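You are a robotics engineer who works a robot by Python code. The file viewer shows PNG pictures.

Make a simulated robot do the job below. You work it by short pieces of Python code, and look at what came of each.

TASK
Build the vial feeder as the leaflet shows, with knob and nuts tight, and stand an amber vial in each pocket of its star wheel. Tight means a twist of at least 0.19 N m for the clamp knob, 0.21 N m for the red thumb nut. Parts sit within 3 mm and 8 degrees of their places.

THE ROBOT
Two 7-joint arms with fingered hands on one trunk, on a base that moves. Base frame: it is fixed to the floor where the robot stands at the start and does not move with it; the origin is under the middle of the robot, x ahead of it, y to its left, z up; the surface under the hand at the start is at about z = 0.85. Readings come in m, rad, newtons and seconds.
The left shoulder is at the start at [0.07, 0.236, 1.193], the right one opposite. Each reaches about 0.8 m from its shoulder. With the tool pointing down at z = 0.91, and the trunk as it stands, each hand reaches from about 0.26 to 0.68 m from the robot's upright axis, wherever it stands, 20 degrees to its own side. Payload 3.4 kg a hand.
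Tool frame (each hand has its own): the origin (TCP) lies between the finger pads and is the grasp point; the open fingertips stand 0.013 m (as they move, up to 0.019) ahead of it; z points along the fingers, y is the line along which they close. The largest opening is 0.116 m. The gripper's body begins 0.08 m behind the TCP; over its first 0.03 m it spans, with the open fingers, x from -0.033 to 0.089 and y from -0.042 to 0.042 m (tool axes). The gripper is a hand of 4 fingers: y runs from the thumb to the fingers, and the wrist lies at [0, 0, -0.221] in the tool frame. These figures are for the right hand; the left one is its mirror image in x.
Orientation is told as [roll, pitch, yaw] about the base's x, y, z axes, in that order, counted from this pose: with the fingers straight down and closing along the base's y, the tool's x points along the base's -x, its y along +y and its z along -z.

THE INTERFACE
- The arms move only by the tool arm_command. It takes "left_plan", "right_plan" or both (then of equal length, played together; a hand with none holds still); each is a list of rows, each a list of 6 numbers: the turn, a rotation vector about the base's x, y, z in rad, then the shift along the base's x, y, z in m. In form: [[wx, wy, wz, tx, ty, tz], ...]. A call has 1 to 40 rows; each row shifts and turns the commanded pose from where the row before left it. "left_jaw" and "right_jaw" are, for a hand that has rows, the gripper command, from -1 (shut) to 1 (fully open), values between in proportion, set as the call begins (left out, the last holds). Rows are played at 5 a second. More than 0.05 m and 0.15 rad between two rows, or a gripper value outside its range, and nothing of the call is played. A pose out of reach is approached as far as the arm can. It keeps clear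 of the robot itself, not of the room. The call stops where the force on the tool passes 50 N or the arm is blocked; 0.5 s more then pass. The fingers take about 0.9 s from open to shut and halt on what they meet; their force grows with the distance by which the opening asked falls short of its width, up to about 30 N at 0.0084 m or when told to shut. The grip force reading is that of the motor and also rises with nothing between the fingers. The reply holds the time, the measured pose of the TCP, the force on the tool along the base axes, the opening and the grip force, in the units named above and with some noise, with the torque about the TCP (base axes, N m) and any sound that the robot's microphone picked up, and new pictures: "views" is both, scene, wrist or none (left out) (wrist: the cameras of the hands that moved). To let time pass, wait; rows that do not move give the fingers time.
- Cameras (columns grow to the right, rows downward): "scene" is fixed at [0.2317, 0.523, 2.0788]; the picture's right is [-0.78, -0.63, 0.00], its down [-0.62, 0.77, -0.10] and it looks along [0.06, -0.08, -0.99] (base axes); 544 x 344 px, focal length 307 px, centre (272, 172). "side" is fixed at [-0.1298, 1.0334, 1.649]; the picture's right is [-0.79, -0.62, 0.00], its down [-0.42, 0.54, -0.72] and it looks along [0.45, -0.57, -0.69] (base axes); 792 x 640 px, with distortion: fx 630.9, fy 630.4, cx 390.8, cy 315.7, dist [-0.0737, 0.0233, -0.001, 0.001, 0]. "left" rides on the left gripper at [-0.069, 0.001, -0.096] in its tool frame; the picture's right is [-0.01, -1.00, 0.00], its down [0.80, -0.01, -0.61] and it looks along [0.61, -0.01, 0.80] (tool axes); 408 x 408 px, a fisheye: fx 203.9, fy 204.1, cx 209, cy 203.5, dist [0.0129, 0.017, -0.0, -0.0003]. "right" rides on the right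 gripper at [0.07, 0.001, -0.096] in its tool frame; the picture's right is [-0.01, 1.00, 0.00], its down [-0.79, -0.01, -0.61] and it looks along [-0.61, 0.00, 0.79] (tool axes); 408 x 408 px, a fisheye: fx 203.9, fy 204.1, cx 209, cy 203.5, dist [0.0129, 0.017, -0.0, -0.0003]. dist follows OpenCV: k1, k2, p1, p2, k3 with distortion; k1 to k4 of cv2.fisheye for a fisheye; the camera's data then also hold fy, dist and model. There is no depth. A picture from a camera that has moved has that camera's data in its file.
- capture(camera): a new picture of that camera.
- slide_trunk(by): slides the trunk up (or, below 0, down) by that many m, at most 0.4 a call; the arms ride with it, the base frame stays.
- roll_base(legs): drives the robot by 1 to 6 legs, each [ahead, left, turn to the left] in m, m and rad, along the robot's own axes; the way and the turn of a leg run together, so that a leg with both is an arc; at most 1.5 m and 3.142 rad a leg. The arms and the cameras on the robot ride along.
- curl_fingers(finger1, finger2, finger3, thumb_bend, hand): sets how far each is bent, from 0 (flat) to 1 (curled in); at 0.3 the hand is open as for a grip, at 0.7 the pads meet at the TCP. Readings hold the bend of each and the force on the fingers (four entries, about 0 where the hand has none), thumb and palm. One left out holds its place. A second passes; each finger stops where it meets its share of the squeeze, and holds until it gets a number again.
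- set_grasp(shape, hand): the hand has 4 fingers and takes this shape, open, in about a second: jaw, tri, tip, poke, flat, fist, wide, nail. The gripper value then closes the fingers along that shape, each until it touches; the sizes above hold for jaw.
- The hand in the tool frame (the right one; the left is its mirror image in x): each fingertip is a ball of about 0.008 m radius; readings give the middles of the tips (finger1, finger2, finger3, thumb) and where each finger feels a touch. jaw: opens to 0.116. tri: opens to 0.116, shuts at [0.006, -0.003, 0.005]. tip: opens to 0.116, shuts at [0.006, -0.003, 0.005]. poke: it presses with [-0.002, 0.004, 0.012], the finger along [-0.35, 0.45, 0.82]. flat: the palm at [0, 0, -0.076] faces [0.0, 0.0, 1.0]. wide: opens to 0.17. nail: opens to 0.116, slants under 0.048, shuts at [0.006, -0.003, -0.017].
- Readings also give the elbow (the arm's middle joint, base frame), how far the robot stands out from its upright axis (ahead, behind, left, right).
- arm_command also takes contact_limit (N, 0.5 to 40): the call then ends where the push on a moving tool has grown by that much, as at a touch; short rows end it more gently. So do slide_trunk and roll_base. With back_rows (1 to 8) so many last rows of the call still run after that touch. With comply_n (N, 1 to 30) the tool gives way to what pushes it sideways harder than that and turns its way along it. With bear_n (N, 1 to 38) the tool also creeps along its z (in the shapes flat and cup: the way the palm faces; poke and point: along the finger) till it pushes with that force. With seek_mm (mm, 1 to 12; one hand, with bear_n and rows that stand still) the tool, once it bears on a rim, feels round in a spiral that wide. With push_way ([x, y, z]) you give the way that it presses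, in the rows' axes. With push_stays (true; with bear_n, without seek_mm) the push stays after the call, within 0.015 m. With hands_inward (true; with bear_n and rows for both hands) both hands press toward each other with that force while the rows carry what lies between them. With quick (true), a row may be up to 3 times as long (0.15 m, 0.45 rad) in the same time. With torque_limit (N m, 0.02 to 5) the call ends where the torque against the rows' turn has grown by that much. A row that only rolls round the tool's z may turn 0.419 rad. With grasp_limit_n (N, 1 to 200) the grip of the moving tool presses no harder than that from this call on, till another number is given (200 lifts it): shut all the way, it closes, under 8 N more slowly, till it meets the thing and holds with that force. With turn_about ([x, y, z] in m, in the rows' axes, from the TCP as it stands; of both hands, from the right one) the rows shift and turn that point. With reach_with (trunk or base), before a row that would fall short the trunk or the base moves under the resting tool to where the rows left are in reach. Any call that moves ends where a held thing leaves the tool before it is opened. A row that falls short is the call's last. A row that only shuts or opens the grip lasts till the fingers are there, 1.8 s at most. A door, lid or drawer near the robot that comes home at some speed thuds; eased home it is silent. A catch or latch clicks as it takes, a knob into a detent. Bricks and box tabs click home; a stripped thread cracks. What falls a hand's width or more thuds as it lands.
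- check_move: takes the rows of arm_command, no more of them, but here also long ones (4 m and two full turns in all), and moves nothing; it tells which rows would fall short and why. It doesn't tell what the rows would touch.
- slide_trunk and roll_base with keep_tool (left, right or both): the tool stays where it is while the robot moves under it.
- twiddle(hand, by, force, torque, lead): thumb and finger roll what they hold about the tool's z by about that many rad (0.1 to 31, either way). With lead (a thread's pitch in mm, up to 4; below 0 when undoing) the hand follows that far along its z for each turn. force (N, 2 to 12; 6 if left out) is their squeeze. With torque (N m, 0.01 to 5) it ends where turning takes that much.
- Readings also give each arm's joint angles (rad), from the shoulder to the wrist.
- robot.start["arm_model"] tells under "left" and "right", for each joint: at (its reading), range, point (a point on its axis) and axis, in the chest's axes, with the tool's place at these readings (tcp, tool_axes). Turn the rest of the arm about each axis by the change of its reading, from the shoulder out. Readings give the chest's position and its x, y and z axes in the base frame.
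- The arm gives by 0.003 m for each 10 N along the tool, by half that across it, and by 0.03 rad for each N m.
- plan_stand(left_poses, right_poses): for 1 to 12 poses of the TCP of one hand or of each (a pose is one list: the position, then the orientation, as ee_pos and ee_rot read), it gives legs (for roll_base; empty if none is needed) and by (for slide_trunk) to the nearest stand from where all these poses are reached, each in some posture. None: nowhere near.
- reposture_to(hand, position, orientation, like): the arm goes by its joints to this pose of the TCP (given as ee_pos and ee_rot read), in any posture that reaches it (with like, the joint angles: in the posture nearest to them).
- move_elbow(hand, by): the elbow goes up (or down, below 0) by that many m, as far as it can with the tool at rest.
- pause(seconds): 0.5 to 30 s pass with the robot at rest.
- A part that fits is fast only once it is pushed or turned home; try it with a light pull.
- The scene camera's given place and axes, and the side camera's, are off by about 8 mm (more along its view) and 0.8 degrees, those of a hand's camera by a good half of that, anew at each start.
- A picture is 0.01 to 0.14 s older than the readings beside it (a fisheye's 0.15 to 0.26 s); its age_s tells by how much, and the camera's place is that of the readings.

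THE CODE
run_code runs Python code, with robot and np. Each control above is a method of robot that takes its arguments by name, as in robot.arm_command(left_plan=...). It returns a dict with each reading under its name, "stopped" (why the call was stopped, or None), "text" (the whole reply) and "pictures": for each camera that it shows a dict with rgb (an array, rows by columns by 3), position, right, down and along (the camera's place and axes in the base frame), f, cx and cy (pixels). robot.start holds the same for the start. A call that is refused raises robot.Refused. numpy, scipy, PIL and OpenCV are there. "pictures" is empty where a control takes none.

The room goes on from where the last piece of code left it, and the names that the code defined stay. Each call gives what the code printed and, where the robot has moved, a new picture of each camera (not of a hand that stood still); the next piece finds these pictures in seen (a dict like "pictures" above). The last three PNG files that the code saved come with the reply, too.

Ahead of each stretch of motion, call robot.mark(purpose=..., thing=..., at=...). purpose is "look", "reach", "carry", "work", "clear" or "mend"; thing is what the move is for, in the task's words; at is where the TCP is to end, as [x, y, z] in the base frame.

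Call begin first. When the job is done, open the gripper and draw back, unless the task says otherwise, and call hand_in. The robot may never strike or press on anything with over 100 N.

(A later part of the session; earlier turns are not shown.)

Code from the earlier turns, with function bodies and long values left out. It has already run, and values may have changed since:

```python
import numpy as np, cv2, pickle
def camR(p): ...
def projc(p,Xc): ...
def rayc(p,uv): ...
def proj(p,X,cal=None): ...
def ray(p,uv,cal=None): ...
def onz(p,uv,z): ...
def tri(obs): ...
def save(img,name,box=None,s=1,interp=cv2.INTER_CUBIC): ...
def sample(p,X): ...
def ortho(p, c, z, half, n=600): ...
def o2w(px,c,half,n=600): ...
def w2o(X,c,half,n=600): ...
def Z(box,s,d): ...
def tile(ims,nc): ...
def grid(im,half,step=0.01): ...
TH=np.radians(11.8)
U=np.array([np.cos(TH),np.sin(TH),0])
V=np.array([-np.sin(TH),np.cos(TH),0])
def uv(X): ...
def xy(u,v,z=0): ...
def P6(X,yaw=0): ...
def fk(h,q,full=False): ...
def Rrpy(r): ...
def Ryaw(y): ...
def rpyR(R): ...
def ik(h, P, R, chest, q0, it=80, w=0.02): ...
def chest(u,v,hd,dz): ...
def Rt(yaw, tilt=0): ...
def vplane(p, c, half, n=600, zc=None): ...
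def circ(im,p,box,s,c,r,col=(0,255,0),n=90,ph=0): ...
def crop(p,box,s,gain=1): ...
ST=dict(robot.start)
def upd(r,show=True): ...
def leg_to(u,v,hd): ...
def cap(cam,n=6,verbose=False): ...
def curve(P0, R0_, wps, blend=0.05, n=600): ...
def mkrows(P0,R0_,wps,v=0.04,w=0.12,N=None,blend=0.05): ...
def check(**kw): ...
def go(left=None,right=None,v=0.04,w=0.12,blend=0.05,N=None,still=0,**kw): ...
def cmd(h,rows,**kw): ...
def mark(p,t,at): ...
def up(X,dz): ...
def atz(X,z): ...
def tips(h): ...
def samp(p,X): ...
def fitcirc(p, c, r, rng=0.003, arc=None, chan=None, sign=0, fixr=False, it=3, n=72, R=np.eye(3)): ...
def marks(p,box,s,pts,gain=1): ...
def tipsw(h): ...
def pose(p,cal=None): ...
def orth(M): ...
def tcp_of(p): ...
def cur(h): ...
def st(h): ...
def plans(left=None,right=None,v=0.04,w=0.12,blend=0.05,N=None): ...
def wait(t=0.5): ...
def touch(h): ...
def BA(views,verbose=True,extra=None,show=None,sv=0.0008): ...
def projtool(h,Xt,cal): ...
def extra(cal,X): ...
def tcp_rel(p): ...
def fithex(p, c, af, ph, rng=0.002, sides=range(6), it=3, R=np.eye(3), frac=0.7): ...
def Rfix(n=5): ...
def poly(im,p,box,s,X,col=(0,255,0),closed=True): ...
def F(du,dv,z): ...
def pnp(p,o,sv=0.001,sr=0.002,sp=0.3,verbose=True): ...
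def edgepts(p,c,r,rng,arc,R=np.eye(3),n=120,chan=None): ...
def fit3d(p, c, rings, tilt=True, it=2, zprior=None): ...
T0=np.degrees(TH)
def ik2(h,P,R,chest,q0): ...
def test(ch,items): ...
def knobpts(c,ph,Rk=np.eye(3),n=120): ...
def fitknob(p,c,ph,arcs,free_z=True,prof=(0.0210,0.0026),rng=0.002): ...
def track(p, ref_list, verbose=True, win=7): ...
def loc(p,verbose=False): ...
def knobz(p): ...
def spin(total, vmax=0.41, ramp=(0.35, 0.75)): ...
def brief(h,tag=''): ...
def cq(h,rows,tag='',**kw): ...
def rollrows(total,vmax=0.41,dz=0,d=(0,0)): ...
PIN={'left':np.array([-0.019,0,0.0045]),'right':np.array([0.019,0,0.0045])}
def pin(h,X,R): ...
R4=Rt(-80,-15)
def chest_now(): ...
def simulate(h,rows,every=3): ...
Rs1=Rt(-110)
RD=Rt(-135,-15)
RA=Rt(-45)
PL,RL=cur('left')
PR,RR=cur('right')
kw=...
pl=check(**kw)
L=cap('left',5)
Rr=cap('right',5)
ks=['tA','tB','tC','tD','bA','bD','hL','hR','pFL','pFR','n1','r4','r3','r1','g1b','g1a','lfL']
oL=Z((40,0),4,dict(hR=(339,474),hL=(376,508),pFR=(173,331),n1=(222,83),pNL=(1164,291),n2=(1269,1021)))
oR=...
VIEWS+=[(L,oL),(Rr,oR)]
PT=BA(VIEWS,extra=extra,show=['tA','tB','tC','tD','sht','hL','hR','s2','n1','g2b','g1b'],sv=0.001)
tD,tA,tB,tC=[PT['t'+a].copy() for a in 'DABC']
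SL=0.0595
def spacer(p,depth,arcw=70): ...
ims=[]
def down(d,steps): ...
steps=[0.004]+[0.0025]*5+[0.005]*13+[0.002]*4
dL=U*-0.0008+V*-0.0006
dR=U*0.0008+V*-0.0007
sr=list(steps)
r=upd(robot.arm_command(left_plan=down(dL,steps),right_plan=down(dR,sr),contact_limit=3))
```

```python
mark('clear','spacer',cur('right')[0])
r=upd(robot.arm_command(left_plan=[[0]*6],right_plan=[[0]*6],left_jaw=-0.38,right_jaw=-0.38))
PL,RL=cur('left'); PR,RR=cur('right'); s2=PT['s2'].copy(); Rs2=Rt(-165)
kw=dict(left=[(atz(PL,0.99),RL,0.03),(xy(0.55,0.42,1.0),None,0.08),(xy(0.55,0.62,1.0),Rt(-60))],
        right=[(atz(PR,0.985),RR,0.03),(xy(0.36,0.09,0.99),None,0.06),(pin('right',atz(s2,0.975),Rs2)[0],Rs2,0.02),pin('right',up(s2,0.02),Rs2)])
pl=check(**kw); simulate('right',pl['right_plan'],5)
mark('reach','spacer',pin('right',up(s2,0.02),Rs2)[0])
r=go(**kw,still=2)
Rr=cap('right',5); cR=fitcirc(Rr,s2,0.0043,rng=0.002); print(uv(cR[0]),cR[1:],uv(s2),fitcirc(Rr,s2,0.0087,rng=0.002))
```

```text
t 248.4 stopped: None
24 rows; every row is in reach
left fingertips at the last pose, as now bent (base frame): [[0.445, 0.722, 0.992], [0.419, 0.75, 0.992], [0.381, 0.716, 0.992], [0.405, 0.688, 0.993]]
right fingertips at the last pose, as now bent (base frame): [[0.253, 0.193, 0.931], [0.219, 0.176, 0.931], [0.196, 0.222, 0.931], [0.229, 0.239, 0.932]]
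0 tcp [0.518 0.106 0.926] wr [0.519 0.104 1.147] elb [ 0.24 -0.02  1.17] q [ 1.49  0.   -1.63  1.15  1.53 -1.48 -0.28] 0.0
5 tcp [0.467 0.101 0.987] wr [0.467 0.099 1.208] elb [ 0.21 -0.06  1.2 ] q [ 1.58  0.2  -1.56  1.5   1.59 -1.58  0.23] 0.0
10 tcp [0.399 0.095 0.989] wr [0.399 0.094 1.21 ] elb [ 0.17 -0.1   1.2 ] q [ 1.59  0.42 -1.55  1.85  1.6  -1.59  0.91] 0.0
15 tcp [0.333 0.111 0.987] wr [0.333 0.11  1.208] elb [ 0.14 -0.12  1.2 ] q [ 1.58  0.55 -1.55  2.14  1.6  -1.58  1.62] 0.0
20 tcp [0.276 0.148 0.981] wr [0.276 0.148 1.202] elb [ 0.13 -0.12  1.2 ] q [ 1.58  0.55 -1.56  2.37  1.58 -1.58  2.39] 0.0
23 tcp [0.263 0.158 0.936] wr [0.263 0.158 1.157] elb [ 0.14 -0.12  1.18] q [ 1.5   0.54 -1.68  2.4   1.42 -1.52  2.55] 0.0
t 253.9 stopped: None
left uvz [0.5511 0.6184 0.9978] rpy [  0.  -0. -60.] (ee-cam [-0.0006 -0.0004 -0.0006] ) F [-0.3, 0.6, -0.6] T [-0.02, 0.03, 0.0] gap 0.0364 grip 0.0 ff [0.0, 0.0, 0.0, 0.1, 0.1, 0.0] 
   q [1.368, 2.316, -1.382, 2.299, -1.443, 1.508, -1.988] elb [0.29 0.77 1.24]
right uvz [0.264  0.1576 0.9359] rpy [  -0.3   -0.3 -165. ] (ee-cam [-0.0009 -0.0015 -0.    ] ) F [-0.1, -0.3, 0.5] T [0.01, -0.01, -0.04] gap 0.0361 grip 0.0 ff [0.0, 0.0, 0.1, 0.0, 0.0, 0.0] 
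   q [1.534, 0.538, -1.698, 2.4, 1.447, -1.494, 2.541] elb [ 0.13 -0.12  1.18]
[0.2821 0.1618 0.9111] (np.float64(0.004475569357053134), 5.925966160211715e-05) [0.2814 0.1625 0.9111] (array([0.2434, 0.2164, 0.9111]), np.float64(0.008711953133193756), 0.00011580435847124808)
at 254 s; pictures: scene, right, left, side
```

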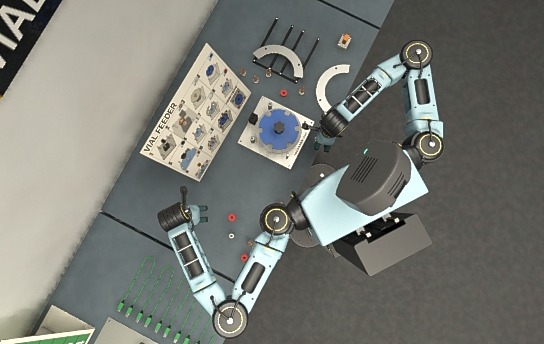

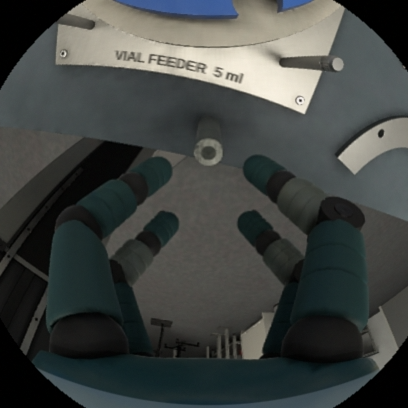

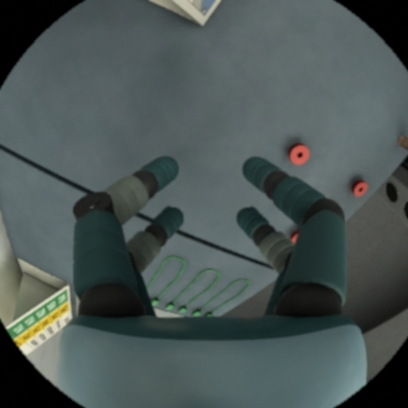

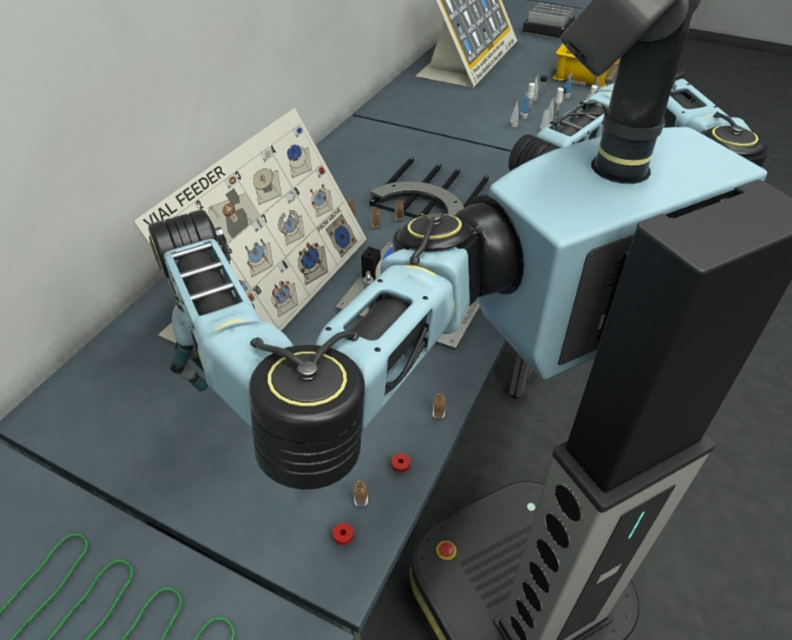

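```python
mark('reach','spacer',pin('right',up(cR[0],-0.007),Rs2)[0])
r=go(right=[pin('right',up(cR[0],-0.007),Rs2)],v=0.015)
r=cq('right',[[0]*6],'shut',jaw=-0.88,grasp_limit_n=7); print(tips('right'),r.get('right_touch'))
PR,RR=cur('right'); dep=0.9111-(PR+RR@PIN['right'])[2]; print('depth',dep)
RB=Rt(-135)
if ST['right_grip_force']>2.5:
    kw=dict(right=[(atz(PR,1.015),Rs2,0.025),(pin('right',atz(tB,1.015),RB)[0],RB,0.015),pin('right',atz(tB,0.995),RB)])
    mark('carry','spacer',pin('right',atz(tB,0.995),RB)[0])
    r=go(**kw,v=0.03,still=2); print(tips('right'),r.get('right_touch'))
    Rr=cap('right',5)
    ks=['tA','tB','tC','tD','bB','hL','hR','pNL','pNR','pFR','n1','r4','r3','g2a','g2b']
    save(marks(Rr,(0,0,408,280),3.6,{k:PT[k] for k in ks},1.2),'b.png')
```

```text
t 255.2 stopped: None
right uvz [0.2626 0.1578 0.9082] rpy [  -0.1   -0.  -165.1] (ee-cam [ 0.0009 -0.0002  0.001 ] ) F [0.1, 0.3, 0.2] T [-0.03, 0.01, 0.01] gap 0.0361 grip 0.1 ff [0.0, 0.0, 0.0, 0.0, 0.0, 0.0] 
   q [1.487, 0.531, -1.765, 2.388, 1.346, -1.464, 2.55] elb [ 0.14 -0.12  1.17]
shut t 256.3 stop  z 0.9097 q7 2.546 F [0.4, -0.1, -0.1] T [0.03, 0.0, 0.02] gap 0.0138 grip 7.1 ff [5.9, 0.1, 0.0, 0.0, 6.1, 0.0] 
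[[ 0.0192  0.0137  0.0045]
 [-0.019   0.0065  0.0013]
 [-0.019  -0.0074  0.0016]
 [ 0.0176 -0.015   0.0045]] [[0.0188, 0.0094, 0.0039], None, None, [0.0187, -0.0097, 0.0042]]
depth 0.007559557336956457
t 259.6 stopped: None
right uvz [0.3358 0.1085 1.0022] rpy [   0.2   -0.1 -135. ] (ee-cam [-0.0009 -0.0014 -0.0008] ) F [0.3, -0.7, -1.4] T [-0.03, 0.03, 0.0] gap 0.0136 grip 6.7 ff [6.0, 0.0, 0.0, 0.1, 5.9, 0.0] 
   q [1.606, 0.546, -1.508, 2.128, 1.634, -1.627, 1.733] elb [ 0.13 -0.12  1.2 ]
[[ 0.0192  0.0137  0.0045]
 [-0.019   0.0065  0.0013]
 [-0.019  -0.0074  0.0016]
 [ 0.0182 -0.0137  0.0037]] [[0.0193, 0.0098, 0.0038], None, None, [0.018, -0.0084, 0.0041]]
at 260 s; pictures: scene, right, side, b.png
```

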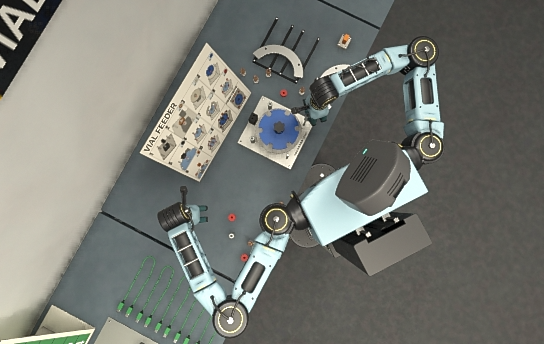

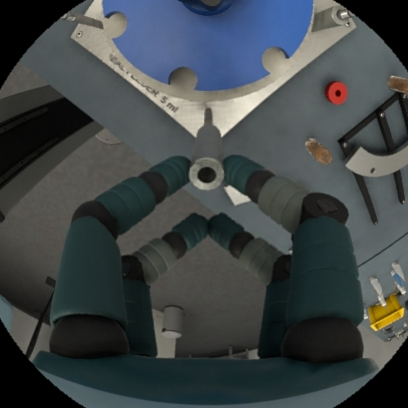

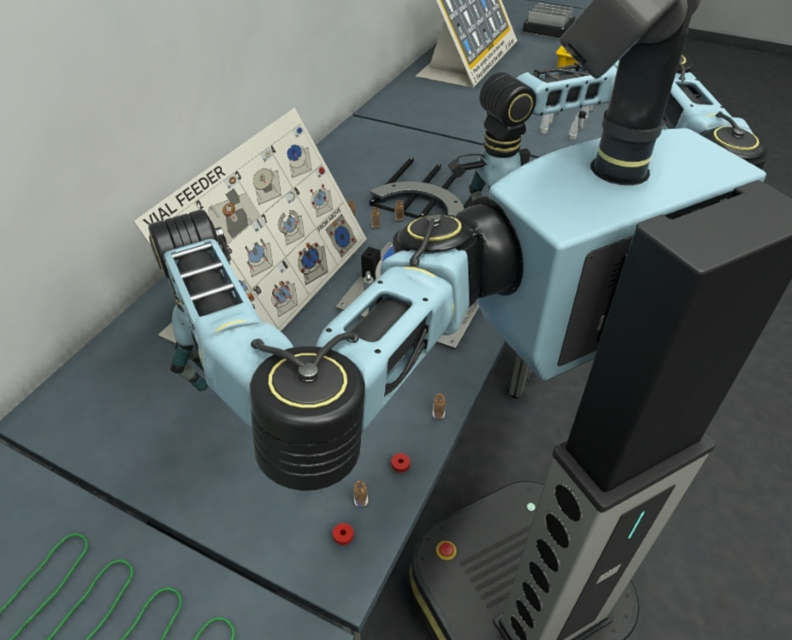

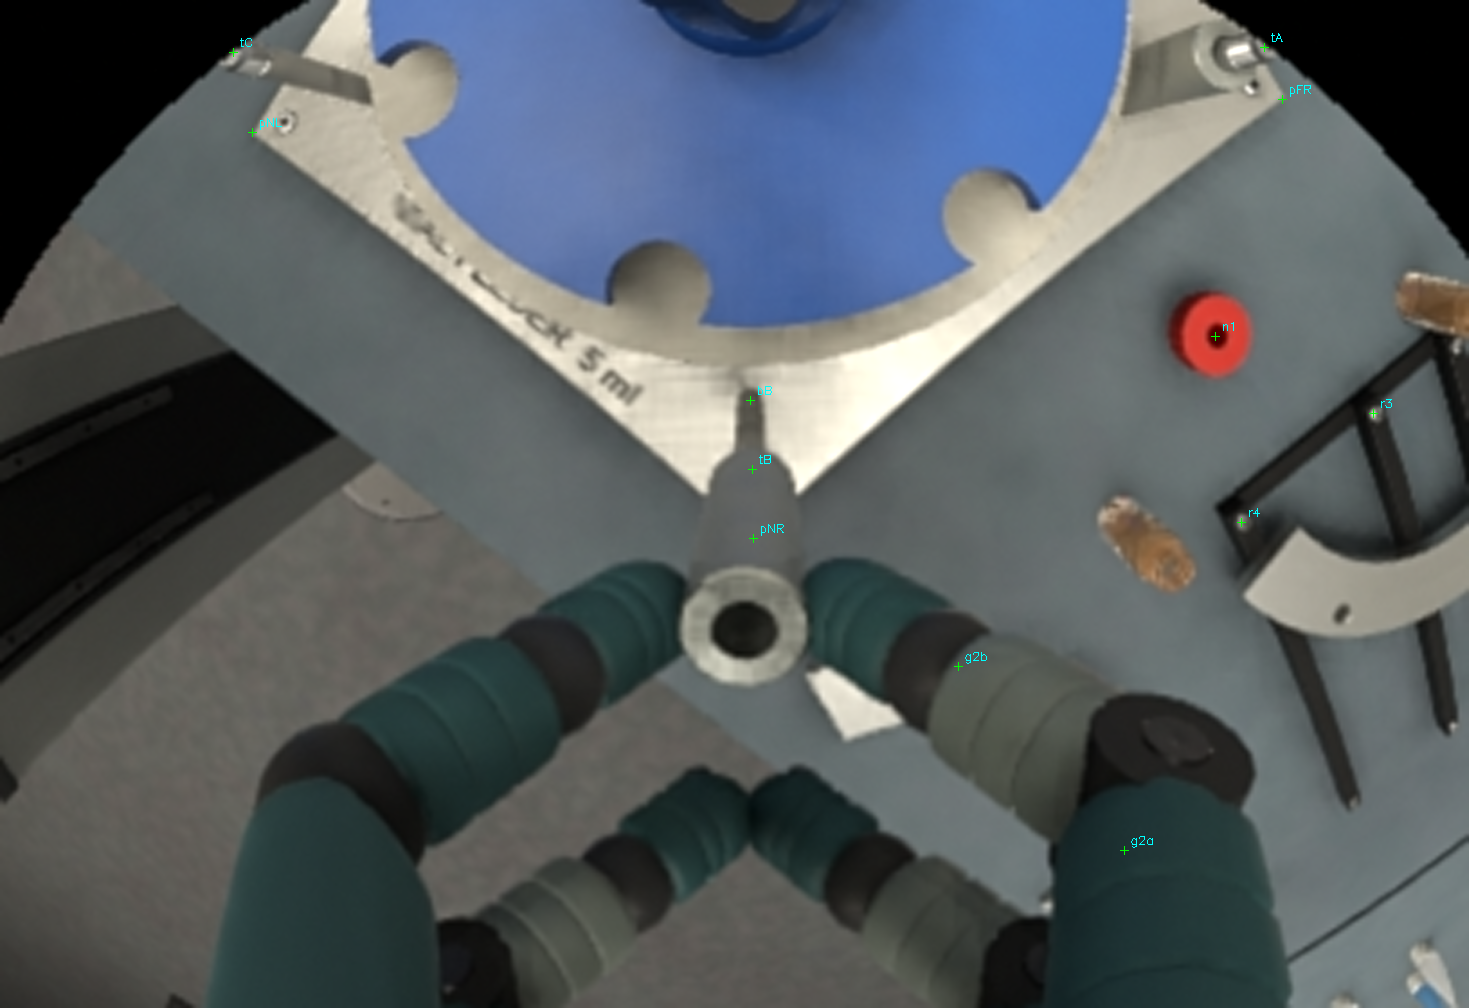

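```python
o=Z((0,0),3.6,dict(pNL=(252,134),pFR=(1284,98),n1=(1217,336),r3=(1375,414),r4=(1241,522),g1b=(1343,614),bB=(750,402),r8=(1353,803),r7=(1452,728)))
pnp(Rr,o); VIEWS.append((Rr,o)); R9=Rr
top,bot,e,e2=spacer(Rr,0.007); print('top',uv(top),'bot',uv(bot),e,e2,'d',uv(tB-bot))
box=(175,100,245,200); im=crop(Rr,box,10,1.2); circ(im,Rr,box,10,top,0.0087); circ(im,Rr,box,10,bot,0.0087,(255,0,0)); circ(im,Rr,box,10,tB,0.004,(0,255,255)); circ(im,Rr,box,10,atz(tB,0.8585),0.004,(0,255,255)); save(im,'a.png')
d=tB-bot
def spacer_steps(gap):
    return [max(gap-0.005,0.001)]+[0.0025]*4+[0.005]*13+[0.002]*5
if np.linalg.norm(d[:2])<0.003 and e2<0.0003:
    mark('carry','spacer',pin('right',atz(tB,0.911),RB)[0])
    r=cmd('right',down(d,spacer_steps(-d[2])),contact_limit=3); print(tips('right'),r.get('right_touch'))
```

```text
dcal [ 0.0006 -0.0004  0.0005  0.0006 -0.0021 -0.0002] res {'pNL': (0.1, 0.1), 'pFR': (0.2, -0.2), 'n1': (0.2, -0.2), 'r3': (-0.2, 0.0), 'r4': (-0.6, -0.2), 'g1b': (0.3, -0.2), 'bB': (-0.1, 0.3), 'r8': (-0.2, 0.2), 'r7': (0.2, 0.2)}
top [0.3493 0.1217 1.0041] bot [0.3502 0.1209 0.9446] 3.7456154857084135e-05 8.572427891260538e-05 d [ 0.0004  0.0006 -0.0105]
t 264.6 stopped: stopped in row 23 (right hand): the force on the tool changed by as much as was asked; the commanded pose now lies on the row's line, as far along as the tool got
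right uvz [0.3386 0.1084 0.9169] rpy [   0.2   -0.2 -134.9] (ee-cam [-0.0004 -0.0006 -0.001 ] ) F [-0.8, -0.4, -0.7] T [0.02, 0.02, 0.01] gap 0.0127 grip 7.3 ff [5.7, 0.0, 0.1, 0.0, 5.8, 0.0] 
   q [1.466, 0.539, -1.665, 2.105, 1.412, -1.492, 1.726] elb [ 0.13 -0.12  1.17]
[[ 0.0184  0.0144  0.006 ]
 [-0.019   0.0065  0.0013]
 [-0.019  -0.0074  0.0016]
 [ 0.0182 -0.0137  0.0037]] [[0.0187, 0.0089, 0.0047], None, None, [0.0177, -0.0095, 0.0041]]
at 265 s; pictures: scene, right, side, a.png
```

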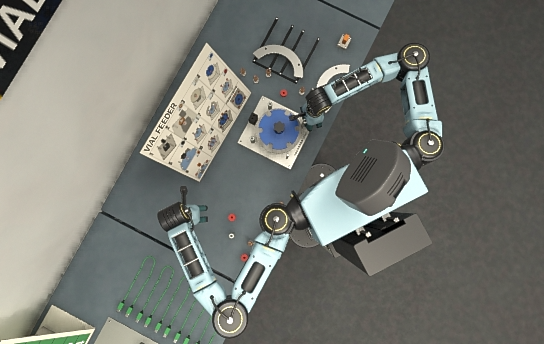

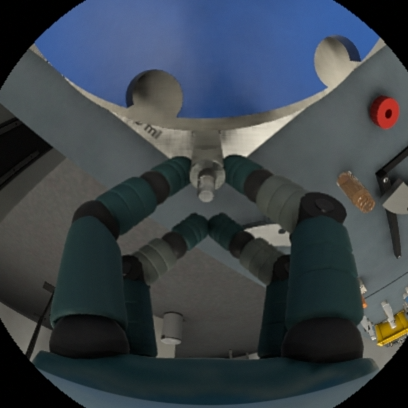

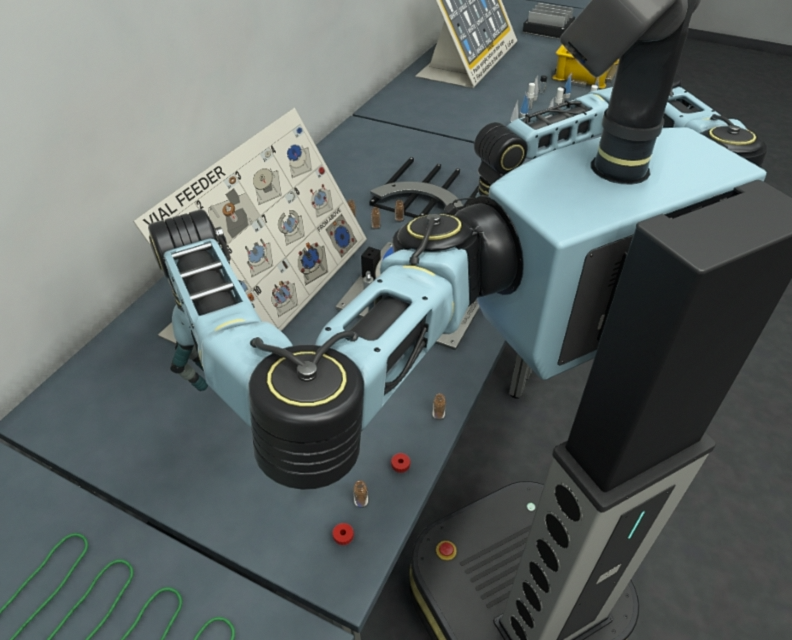

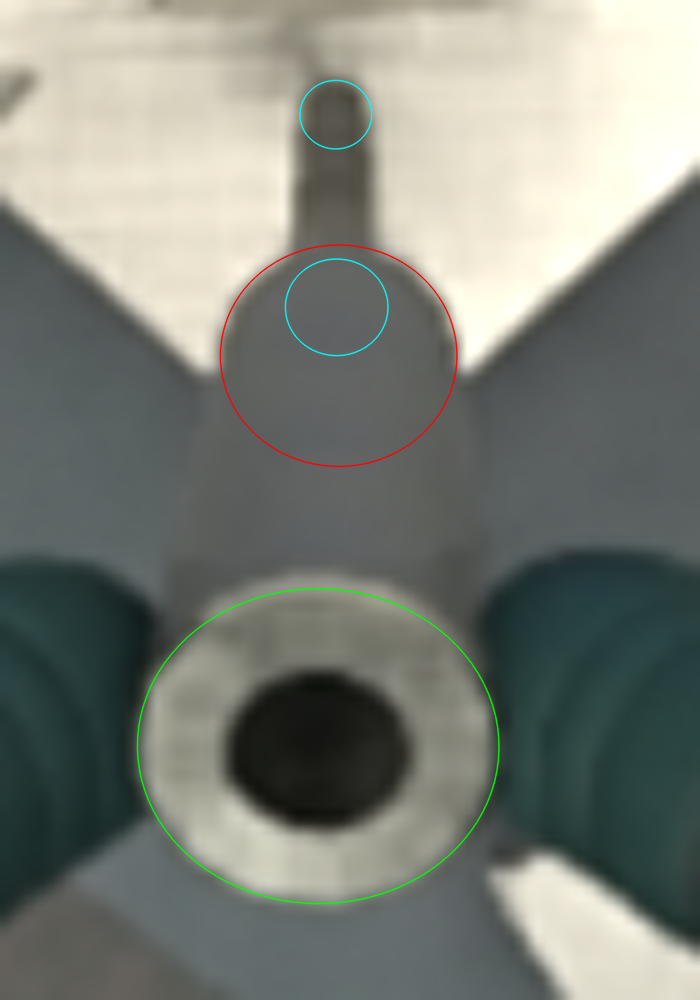

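```python
mark('clear','spacer',cur('right')[0])
r=cq('right',[[0]*6],'open',jaw=-0.38)
PR,RR=cur('right')
mark('reach','guide',xy(0.362,-0.08,0.98))
r=go(right=[(atz(PR,0.98),RR,0.03),(xy(0.362,-0.08,0.98),Rt(-90))],right_jaw=-0.17)
for c in [(0.01,0.22,0,0.0)]:
    test(chest(*c),[('left','wait',(0.55,0.62,1.0),-60,0),('left','s3',(0.404,0.64,0.91),-45,0),('left','C',(0.338,0.288,0.915),-45,0),('left','C hi',(0.338,0.288,1.01),-45,0),('left','D',(0.504,0.274,0.94),0,0),('left','v5',(0.305,0.452,0.89),180,0),('left','n3',(0.303,0.561,0.865),0,0),
     ('right','g2',(0.362,-0.08,0.865),-90,0),('right','g2 hi',(0.362,-0.08,0.98),-90,0),('right','GL',(0.427,0.30,0.95),0,0),('right','g1',(0.556,-0.12,0.88),0,0),('right','post',(0.558,0.197,0.94),0,0),('right','sens',(0.358,-0.278,0.89),0,0),('right','v3',(0.608,0.046,0.89),0,0)])
Lg=leg_to(0.015,0.22,0); print(Lg)
mark('reach','spacer',xy(0.55,0.62,1.0))
r=upd(robot.roll_base(legs=[Lg],keep_tool='both')); st('left'); st('right')
x,y,h=ST['robot x, y, heading']; print(uv([x,y]),np.degrees(h-TH))
```

```text
open t 265.8 stop  z 0.9158 q7 1.728 F [0.0, 0.6, 0.8] T [0.03, -0.02, -0.01] gap 0.0363 grip 0.0 ff [0.0, 0.0, 0.0, 0.0, 0.1, 0.1] 
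t 268.9 stopped: None
right uvz [ 0.3633 -0.0802  0.9799] rpy [ -0.1   0.3 -90. ] (ee-cam [-0.0013  0.0008  0.0013] ) F [0.5, 1.2, -0.4] T [0.0, -0.01, -0.05] gap 0.048 grip 0.1 ff [0.0, 0.0, 0.0, 0.0, 0.1, 0.0] 
   q [1.557, 0.82, -1.532, 1.772, 1.569, -1.599, 0.314] elb [ 0.06 -0.15  1.19]
l wait err 0.0 0.0 q [ 1.55  1.   -1.45  1.25 -1.61  1.67 -2.36] elb [0.25 0.67 1.19] wr [0.55 0.62 1.22] d 0.5
l s3 err 0.0 0.0 q [ 1.28  1.53 -1.47  1.91 -1.64  1.4  -1.97] elb [0.12 0.73 1.19] wr [0.4  0.64 1.13] d 0.38
l C err 0.0 0.0 q [ 1.36  0.63 -1.58  2.2  -1.78  1.56 -0.78] elb [0.31 0.59 1.15] wr [0.34 0.29 1.14] d 0.31
l C hi err 0.0 0.0 q [ 1.59  0.62 -1.46  2.21 -1.48  1.66 -0.76] elb [0.32 0.59 1.2 ] wr [0.34 0.29 1.23] d 0.31
l D err 0.0 0.0 q [ 1.47  0.39 -1.54  1.49 -1.66  1.56 -0.47] elb [0.34 0.53 1.17] wr [0.5  0.27 1.16] d 0.46
l v5 err 0.043 0.134 q [ 2.1   0.77 -2.55  2.49 -1.88  1.02 -2.98] elb [0.27 0.63 1.28] wr [0.29 0.39 1.09] d 0.24
l n3 err 0.0 0.0 q [ 1.16  1.69 -1.61  2.37 -1.86  1.23 -0.84] elb [0.07 0.73 1.19] wr [0.3  0.56 1.09] d 0.27
r g2 err 0.0 0.0 q [ 1.35  1.4  -1.72  2.22  1.32 -1.31  0.86] elb [ 0.15 -0.28  1.17] wr [ 0.36 -0.08  1.09] d 0.31
r g2 hi err 0.0 0.0 q [ 1.56  1.45 -1.53  2.29  1.59 -1.6   0.84] elb [ 0.14 -0.29  1.19] wr [ 0.36 -0.08  1.2 ] d 0.29
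r GL err 0.0 0.0 q [ 1.51  0.02 -1.58  1.43  1.52 -1.55 -0.16] elb [0.35 0.   1.18] wr [0.43 0.3  1.17] d 0.47
r g1 err 0.0 0.0 q [ 1.39  0.88 -1.59  1.28  1.51 -1.39 -1.17] elb [ 0.27 -0.21  1.16] wr [ 0.56 -0.12  1.1 ] d 0.5
r post err 0.0 0.0 q [ 1.5   0.14 -1.57  1.06  1.52 -1.53 -0.65] elb [ 0.35 -0.03  1.17] wr [0.56 0.2  1.16] d 0.53
r sens err 0.0 0.0 q [ 1.43  1.72 -1.7   1.86  1.51 -1.31 -1.42] elb [ 0.06 -0.29  1.19] wr [ 0.36 -0.28  1.11] d 0.39
r v3 err 0.0 0.0 q [ 1.42  0.38 -1.59  0.94  1.5  -1.44 -1.  ] elb [ 0.34 -0.09  1.15] wr [0.61 0.05 1.11] d 0.54
[-0.02803299588906618, -0.15089328083000797, 0.6349488517353309]
t 274.5 stopped: None
left uvz [0.5513 0.6181 0.9982] rpy [ -0.1  -0.  -60.3] (ee-cam [ 0.0015 -0.0005  0.    ] ) F [1.0, -0.3, 0.1] T [-0.02, 0.01, 0.02] gap 0.0364 grip 0.0 ff [0.0, 0.0, 0.1, 0.0, 0.0, 0.0] 
   q [1.408, 1.023, -1.253, 1.332, -1.696, 1.723, -2.332] elb [0.26 0.68 1.18]
right uvz [ 0.3629 -0.0803  0.9803] rpy [  0.    0.3 -90.2] (ee-cam [-0.0013  0.0008  0.0012] ) F [0.2, 0.0, 0.2] T [-0.03, -0.01, -0.03] gap 0.048 grip 0.2 ff [0.0, 0.0, 0.0, 0.0, 0.0, 0.1] 
   q [1.506, 1.496, -1.477, 2.33, 1.588, -1.592, 0.833] elb [ 0.13 -0.29  1.2 ]
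[0.0175 0.2223] -0.570027215435865
at 275 s; pictures: scene, right, side
```

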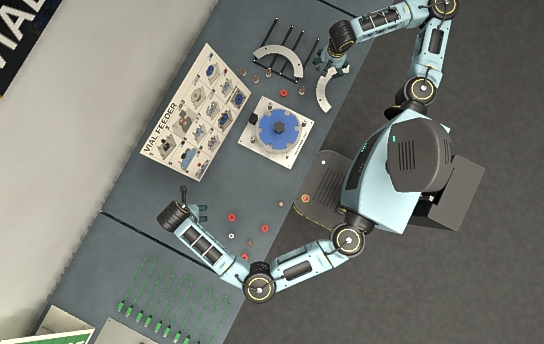

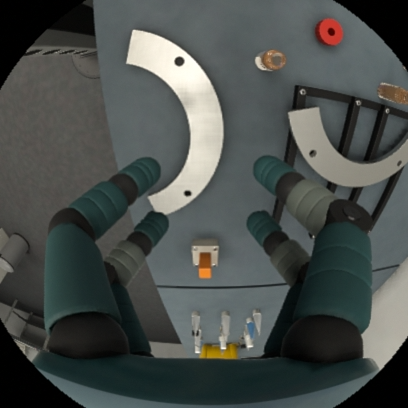

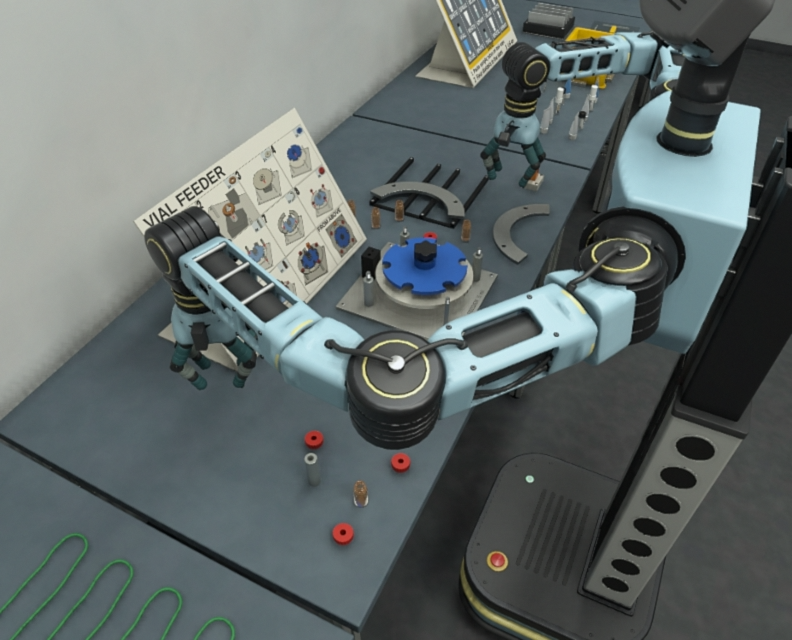

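```python
s3=PT['s3'].copy(); RC=Rt(-45)
mark('reach','spacer',pin('left',up(s3,0.02),RC)[0])
r=go(left=[(pin('left',atz(s3,0.98),RC)[0],RC,0.04),pin('left',up(s3,0.02),RC)],still=2)
L=cap('left',5); cL=fitcirc(L,s3,0.0043,rng=0.002); print(uv(cL[0]),cL[1:],uv(s3),fitcirc(L,s3,0.0087,rng=0.002))
Rr=cap('right',6); R10=Rr
ga=fitcirc(Rr,PT['g2a'],0.0043,rng=0.002); gb=fitcirc(Rr,PT['g2b'],0.0043,rng=0.002); print(uv(ga[0]),ga[1:],uv(gb[0]),gb[1:],np.linalg.norm(ga[0]-gb[0]))
gc=(ga[0]+gb[0])/2-U*0.0764
for r_ in (0.087,0.118):
    c,rr,e=fitcirc(Rr,gc,r_,rng=0.005,arc=[(T0-50,T0+60)]); print(uv(c),rr,e); c,rr,e=fitcirc(Rr,gc,r_,rng=0.005,arc=[(T0-50,T0+60)],it=1,fixr=True)
    E=onz(Rr,edgepts(Rr,gc,r_,0.005,[(T0-50,T0+60)]),gc[2]); print('radius about hole centre',np.round(np.linalg.norm(E-gc,axis=1)[::5],4))
save(marks(Rr,(110,10,408,290),4.5,{k:PT[k] for k in ['g2a','g2b','g1a','g1b','n1','r3','r4','r7','r8']},1.0),'a.png')
save(crop(Rr,(180,230,230,290),14,1.2),'b.png')
```

```text
t 277.4 stopped: None
left uvz [0.3936 0.6535 0.9354] rpy [  0.2   0.2 -45.1] (ee-cam [-0.0015 -0.0006 -0.0001] ) F [0.9, -0.1, 0.0] T [-0.02, -0.01, 0.0] gap 0.0364 grip 0.1 ff [0.0, 0.1, 0.0, 0.1, 0.0, 0.0] 
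   q [1.161, 1.644, -1.299, 1.998, -1.606, 1.433, -1.99] elb [0.1  0.73 1.2 ]
[0.4042 0.6391 0.911 ] (np.float64(0.006311578921690762), 0.0003611894047948717) [0.4037 0.6393 0.911 ] (array([0.265 , 0.7082, 0.911 ]), np.float64(0.006345967752990106), 0.00032483225853745116)
[ 0.3366 -0.1562  0.859 ] (np.float64(0.00448318231255191), 9.583864778874842e-05) [ 0.3361 -0.0038  0.8589] (np.float64(0.0046352433720295485), 4.884678871161464e-05) 0.1524595189795344
[ 0.2605 -0.0801  0.859 ] 0.08336018228599562 6.471986871693647e-05
radius about hole centre [0.0838 0.0839 0.0841 0.0842 0.0839 0.0837 0.0837 0.0836]
[ 0.2603 -0.0802  0.859 ] 0.11852505454042289 4.500000887698585e-05
radius about hole centre [0.119  0.1189 0.1189 0.1189 0.1189 0.1189 0.1187 0.1185]
at 277 s; pictures: scene, left, side, a.png, b.png
```

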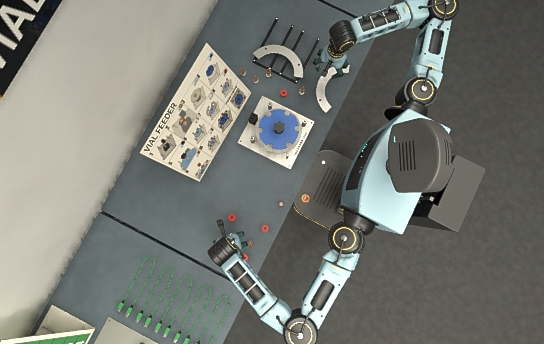

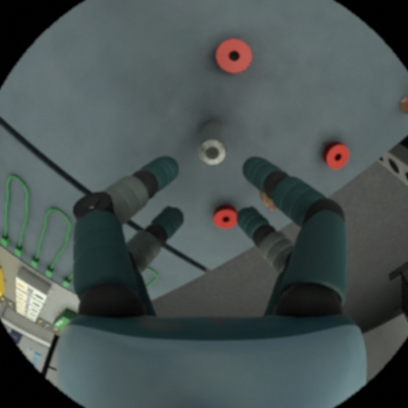

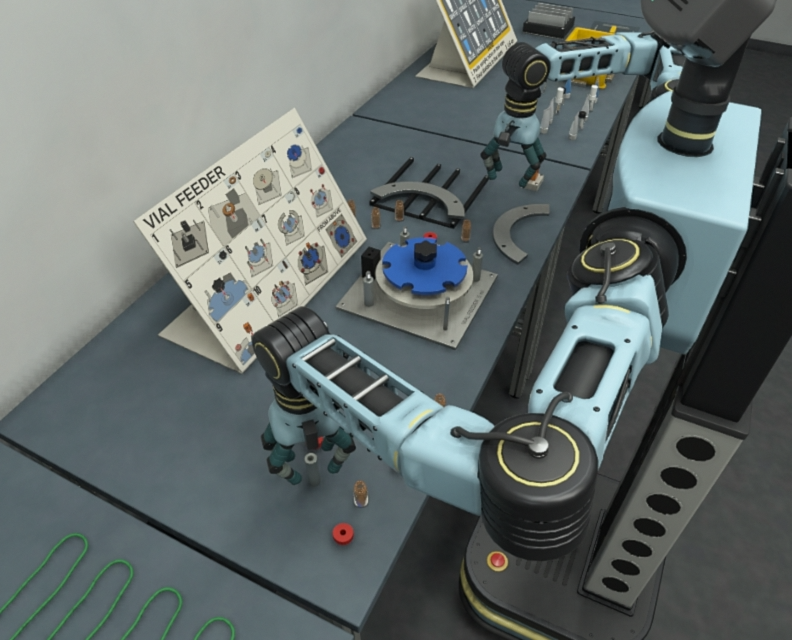

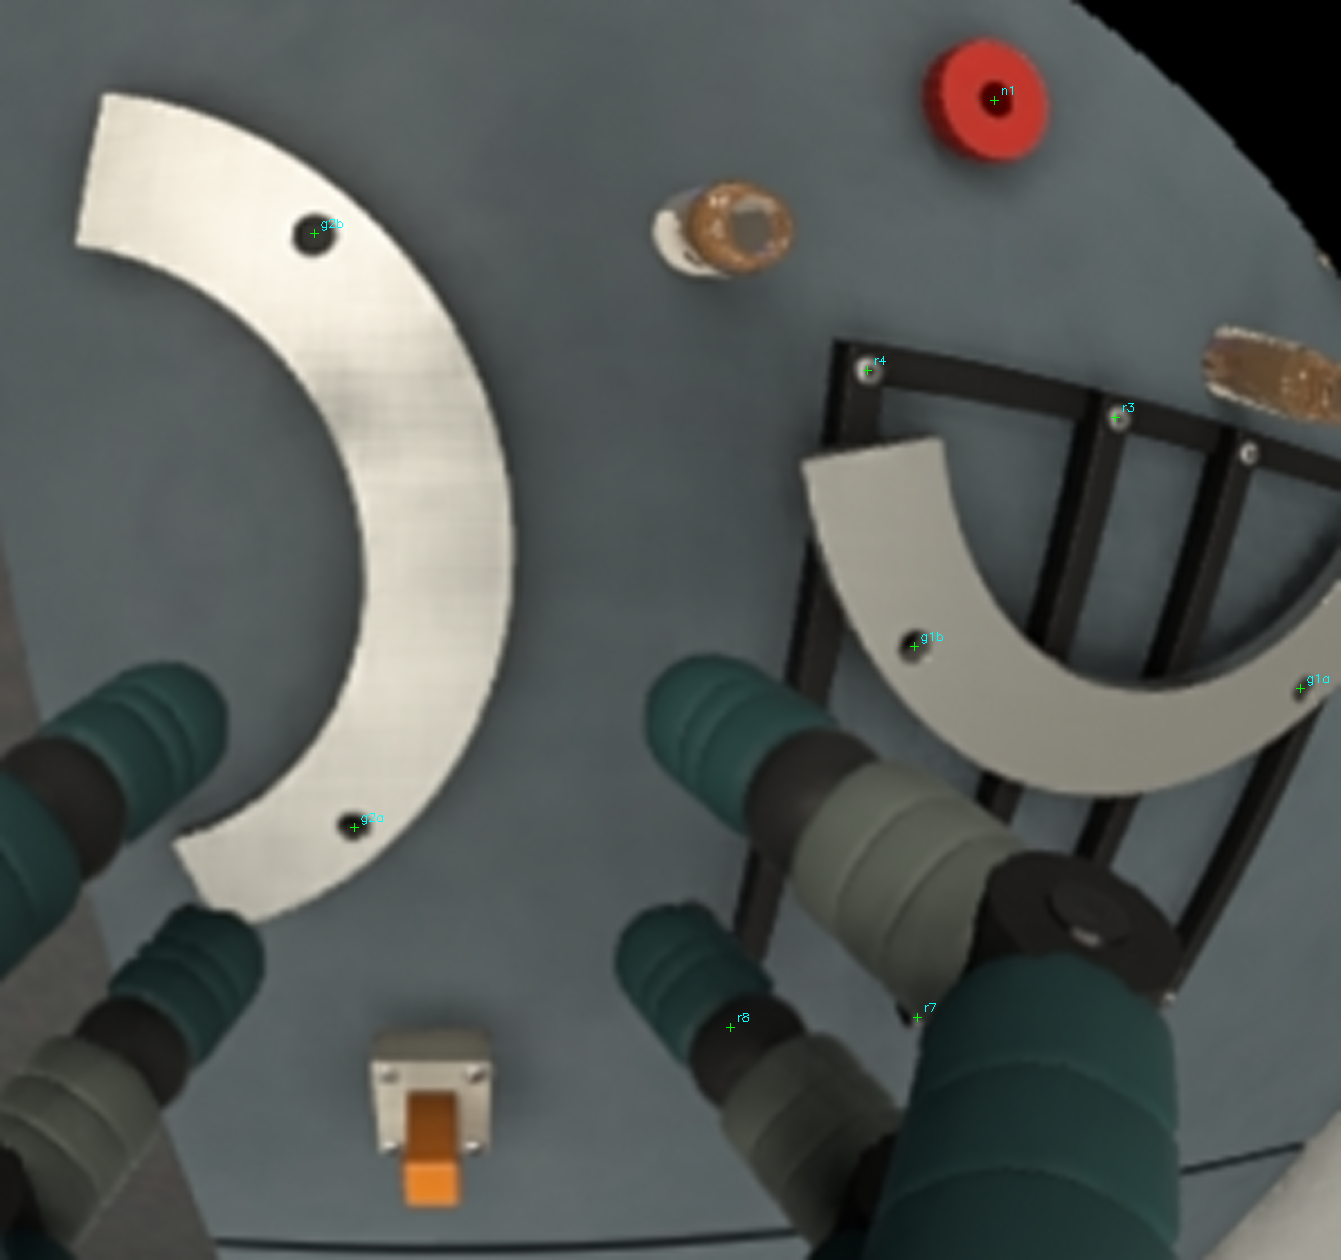

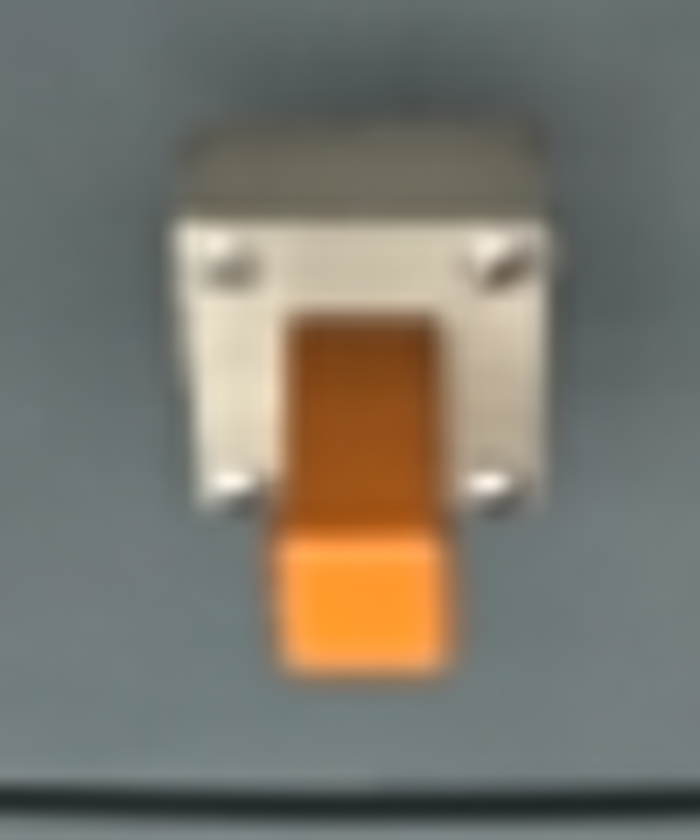

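```python
c0=onz(L,(212.2,152.2),0.911)[0]; cL=fitcirc(L,c0,0.0043,rng=0.0015); co=fitcirc(L,c0,0.0087,rng=0.0015); print(uv(cL[0]),cL[1:],uv(co[0]),co[1:])
assert abs(cL[1]-0.0043)<0.0005
for k in ['n2','n3','n4']:
    c=fitcirc(L,PT[k],0.0135,rng=0.004,chan=(1,-1,-1)); print(k,uv(c[0])-uv(PT[k]),c[1:])
X=cL[0]
mark('reach','spacer',pin('left',up(X,-0.007),RC)[0])
r=go(left=[pin('left',up(X,-0.007),RC)],v=0.015)
r=cq('left',[[0]*6],'shut',jaw=-0.88,grasp_limit_n=7); print(tips('left'),r.get('left_touch'))
PL,RL=cur('left'); dep=0.9111-(PL+RL@PIN['left'])[2]; print('depth',dep)
if ST['left_grip_force']>2.5:
    kw=dict(left=[(atz(PL,1.015),RC,0.04),(xy(0.38,0.45,1.02),None,0.08),(pin('left',atz(tC,1.02),RC)[0],RC,0.02),pin('left',atz(tC,0.995),RC)])
    check(**kw)
    mark('carry','spacer',pin('left',atz(tC,0.995),RC)[0])
    r=go(**kw,v=0.035,still=2); print(tips('left'),r.get('left_touch'))
    L=cap('left',5)
    ks=['tA','tB','tC','tD','bC','hL','hR','pNL','pNR','pFL','n2','n3','n4','lfL']
    save(marks(L,(0,0,408,280),3.6,{k:PT[k] for k in ks},1.2),'b.png')
```

```text
[0.4066 0.639  0.911 ] (np.float64(0.004299429008162756), 4.4154082288784535e-05) [0.4071 0.6389 0.911 ] (np.float64(0.008706500862573857), 0.00015283546999110293)
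n2 [0.0025 0.0008 0.    ] (np.float64(0.014243602767536685), 0.00012204147333874302)
n3 [0.005  0.0008 0.    ] (np.float64(0.015219637160156625), 0.0009032145040510798)
n4 [ 0.0046 -0.0014  0.    ] (np.float64(0.015211286066031041), 0.001011406573415377)
t 278.5 stopped: None
left uvz [0.3914 0.6519 0.9083] rpy [ -0.1  -0.3 -45.1] (ee-cam [ 0.0007  0.0008 -0.0001] ) F [0.1, -0.7, -0.4] T [0.0, 0.01, 0.04] gap 0.0364 grip 0.1 ff [0.0, 0.0, 0.0, 0.1, 0.1, 0.0] 
   q [1.115, 1.632, -1.337, 1.986, -1.635, 1.351, -1.986] elb [0.1  0.73 1.2 ]
shut t 279.5 stop  z 0.9082 q7 -1.986 F [0.1, -0.8, 0.6] T [0.03, -0.05, 0.02] gap 0.0127 grip 7.2 ff [6.1, 0.0, 0.0, 0.0, 5.9, 0.0] 
[[-0.0189  0.0144  0.0038]
 [ 0.0191  0.0069  0.0018]
 [ 0.0185 -0.007   0.0021]
 [-0.0175 -0.0139  0.0044]] [[-0.0193, 0.0094, 0.0042], None, None, [-0.0181, -0.0091, 0.0046]]
depth 0.007337988017414476
14 rows; every row is in reach
left fingertips at the last pose, as now bent (base frame): [[0.295, 0.352, 0.995], [0.259, 0.367, 0.997], [0.251, 0.355, 0.997], [0.279, 0.329, 0.995]]
t 283.9 stopped: None
left uvz [0.3372 0.2878 1.0001] rpy [ -0.2   0.2 -45.1] (ee-cam [-0.0006 -0.0016 -0.0013] ) F [0.7, -0.1, 0.1] T [0.01, 0.03, -0.01] gap 0.012 grip 6.9 ff [6.3, 0.0, 0.0, 0.0, 6.3, 0.0] 
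   q [1.461, 0.604, -1.386, 2.251, -1.562, 1.724, -0.71] elb [0.33 0.59 1.17]
[[-0.0189  0.0144  0.0038]
 [ 0.019   0.0054  0.0014]
 [ 0.0187 -0.0064  0.0022]
 [-0.0175 -0.0139  0.0044]] [[-0.0192, 0.0087, 0.0042], None, None, [-0.0174, -0.0088, 0.0043]]
at 284 s; pictures: scene, left, side, b.png
```

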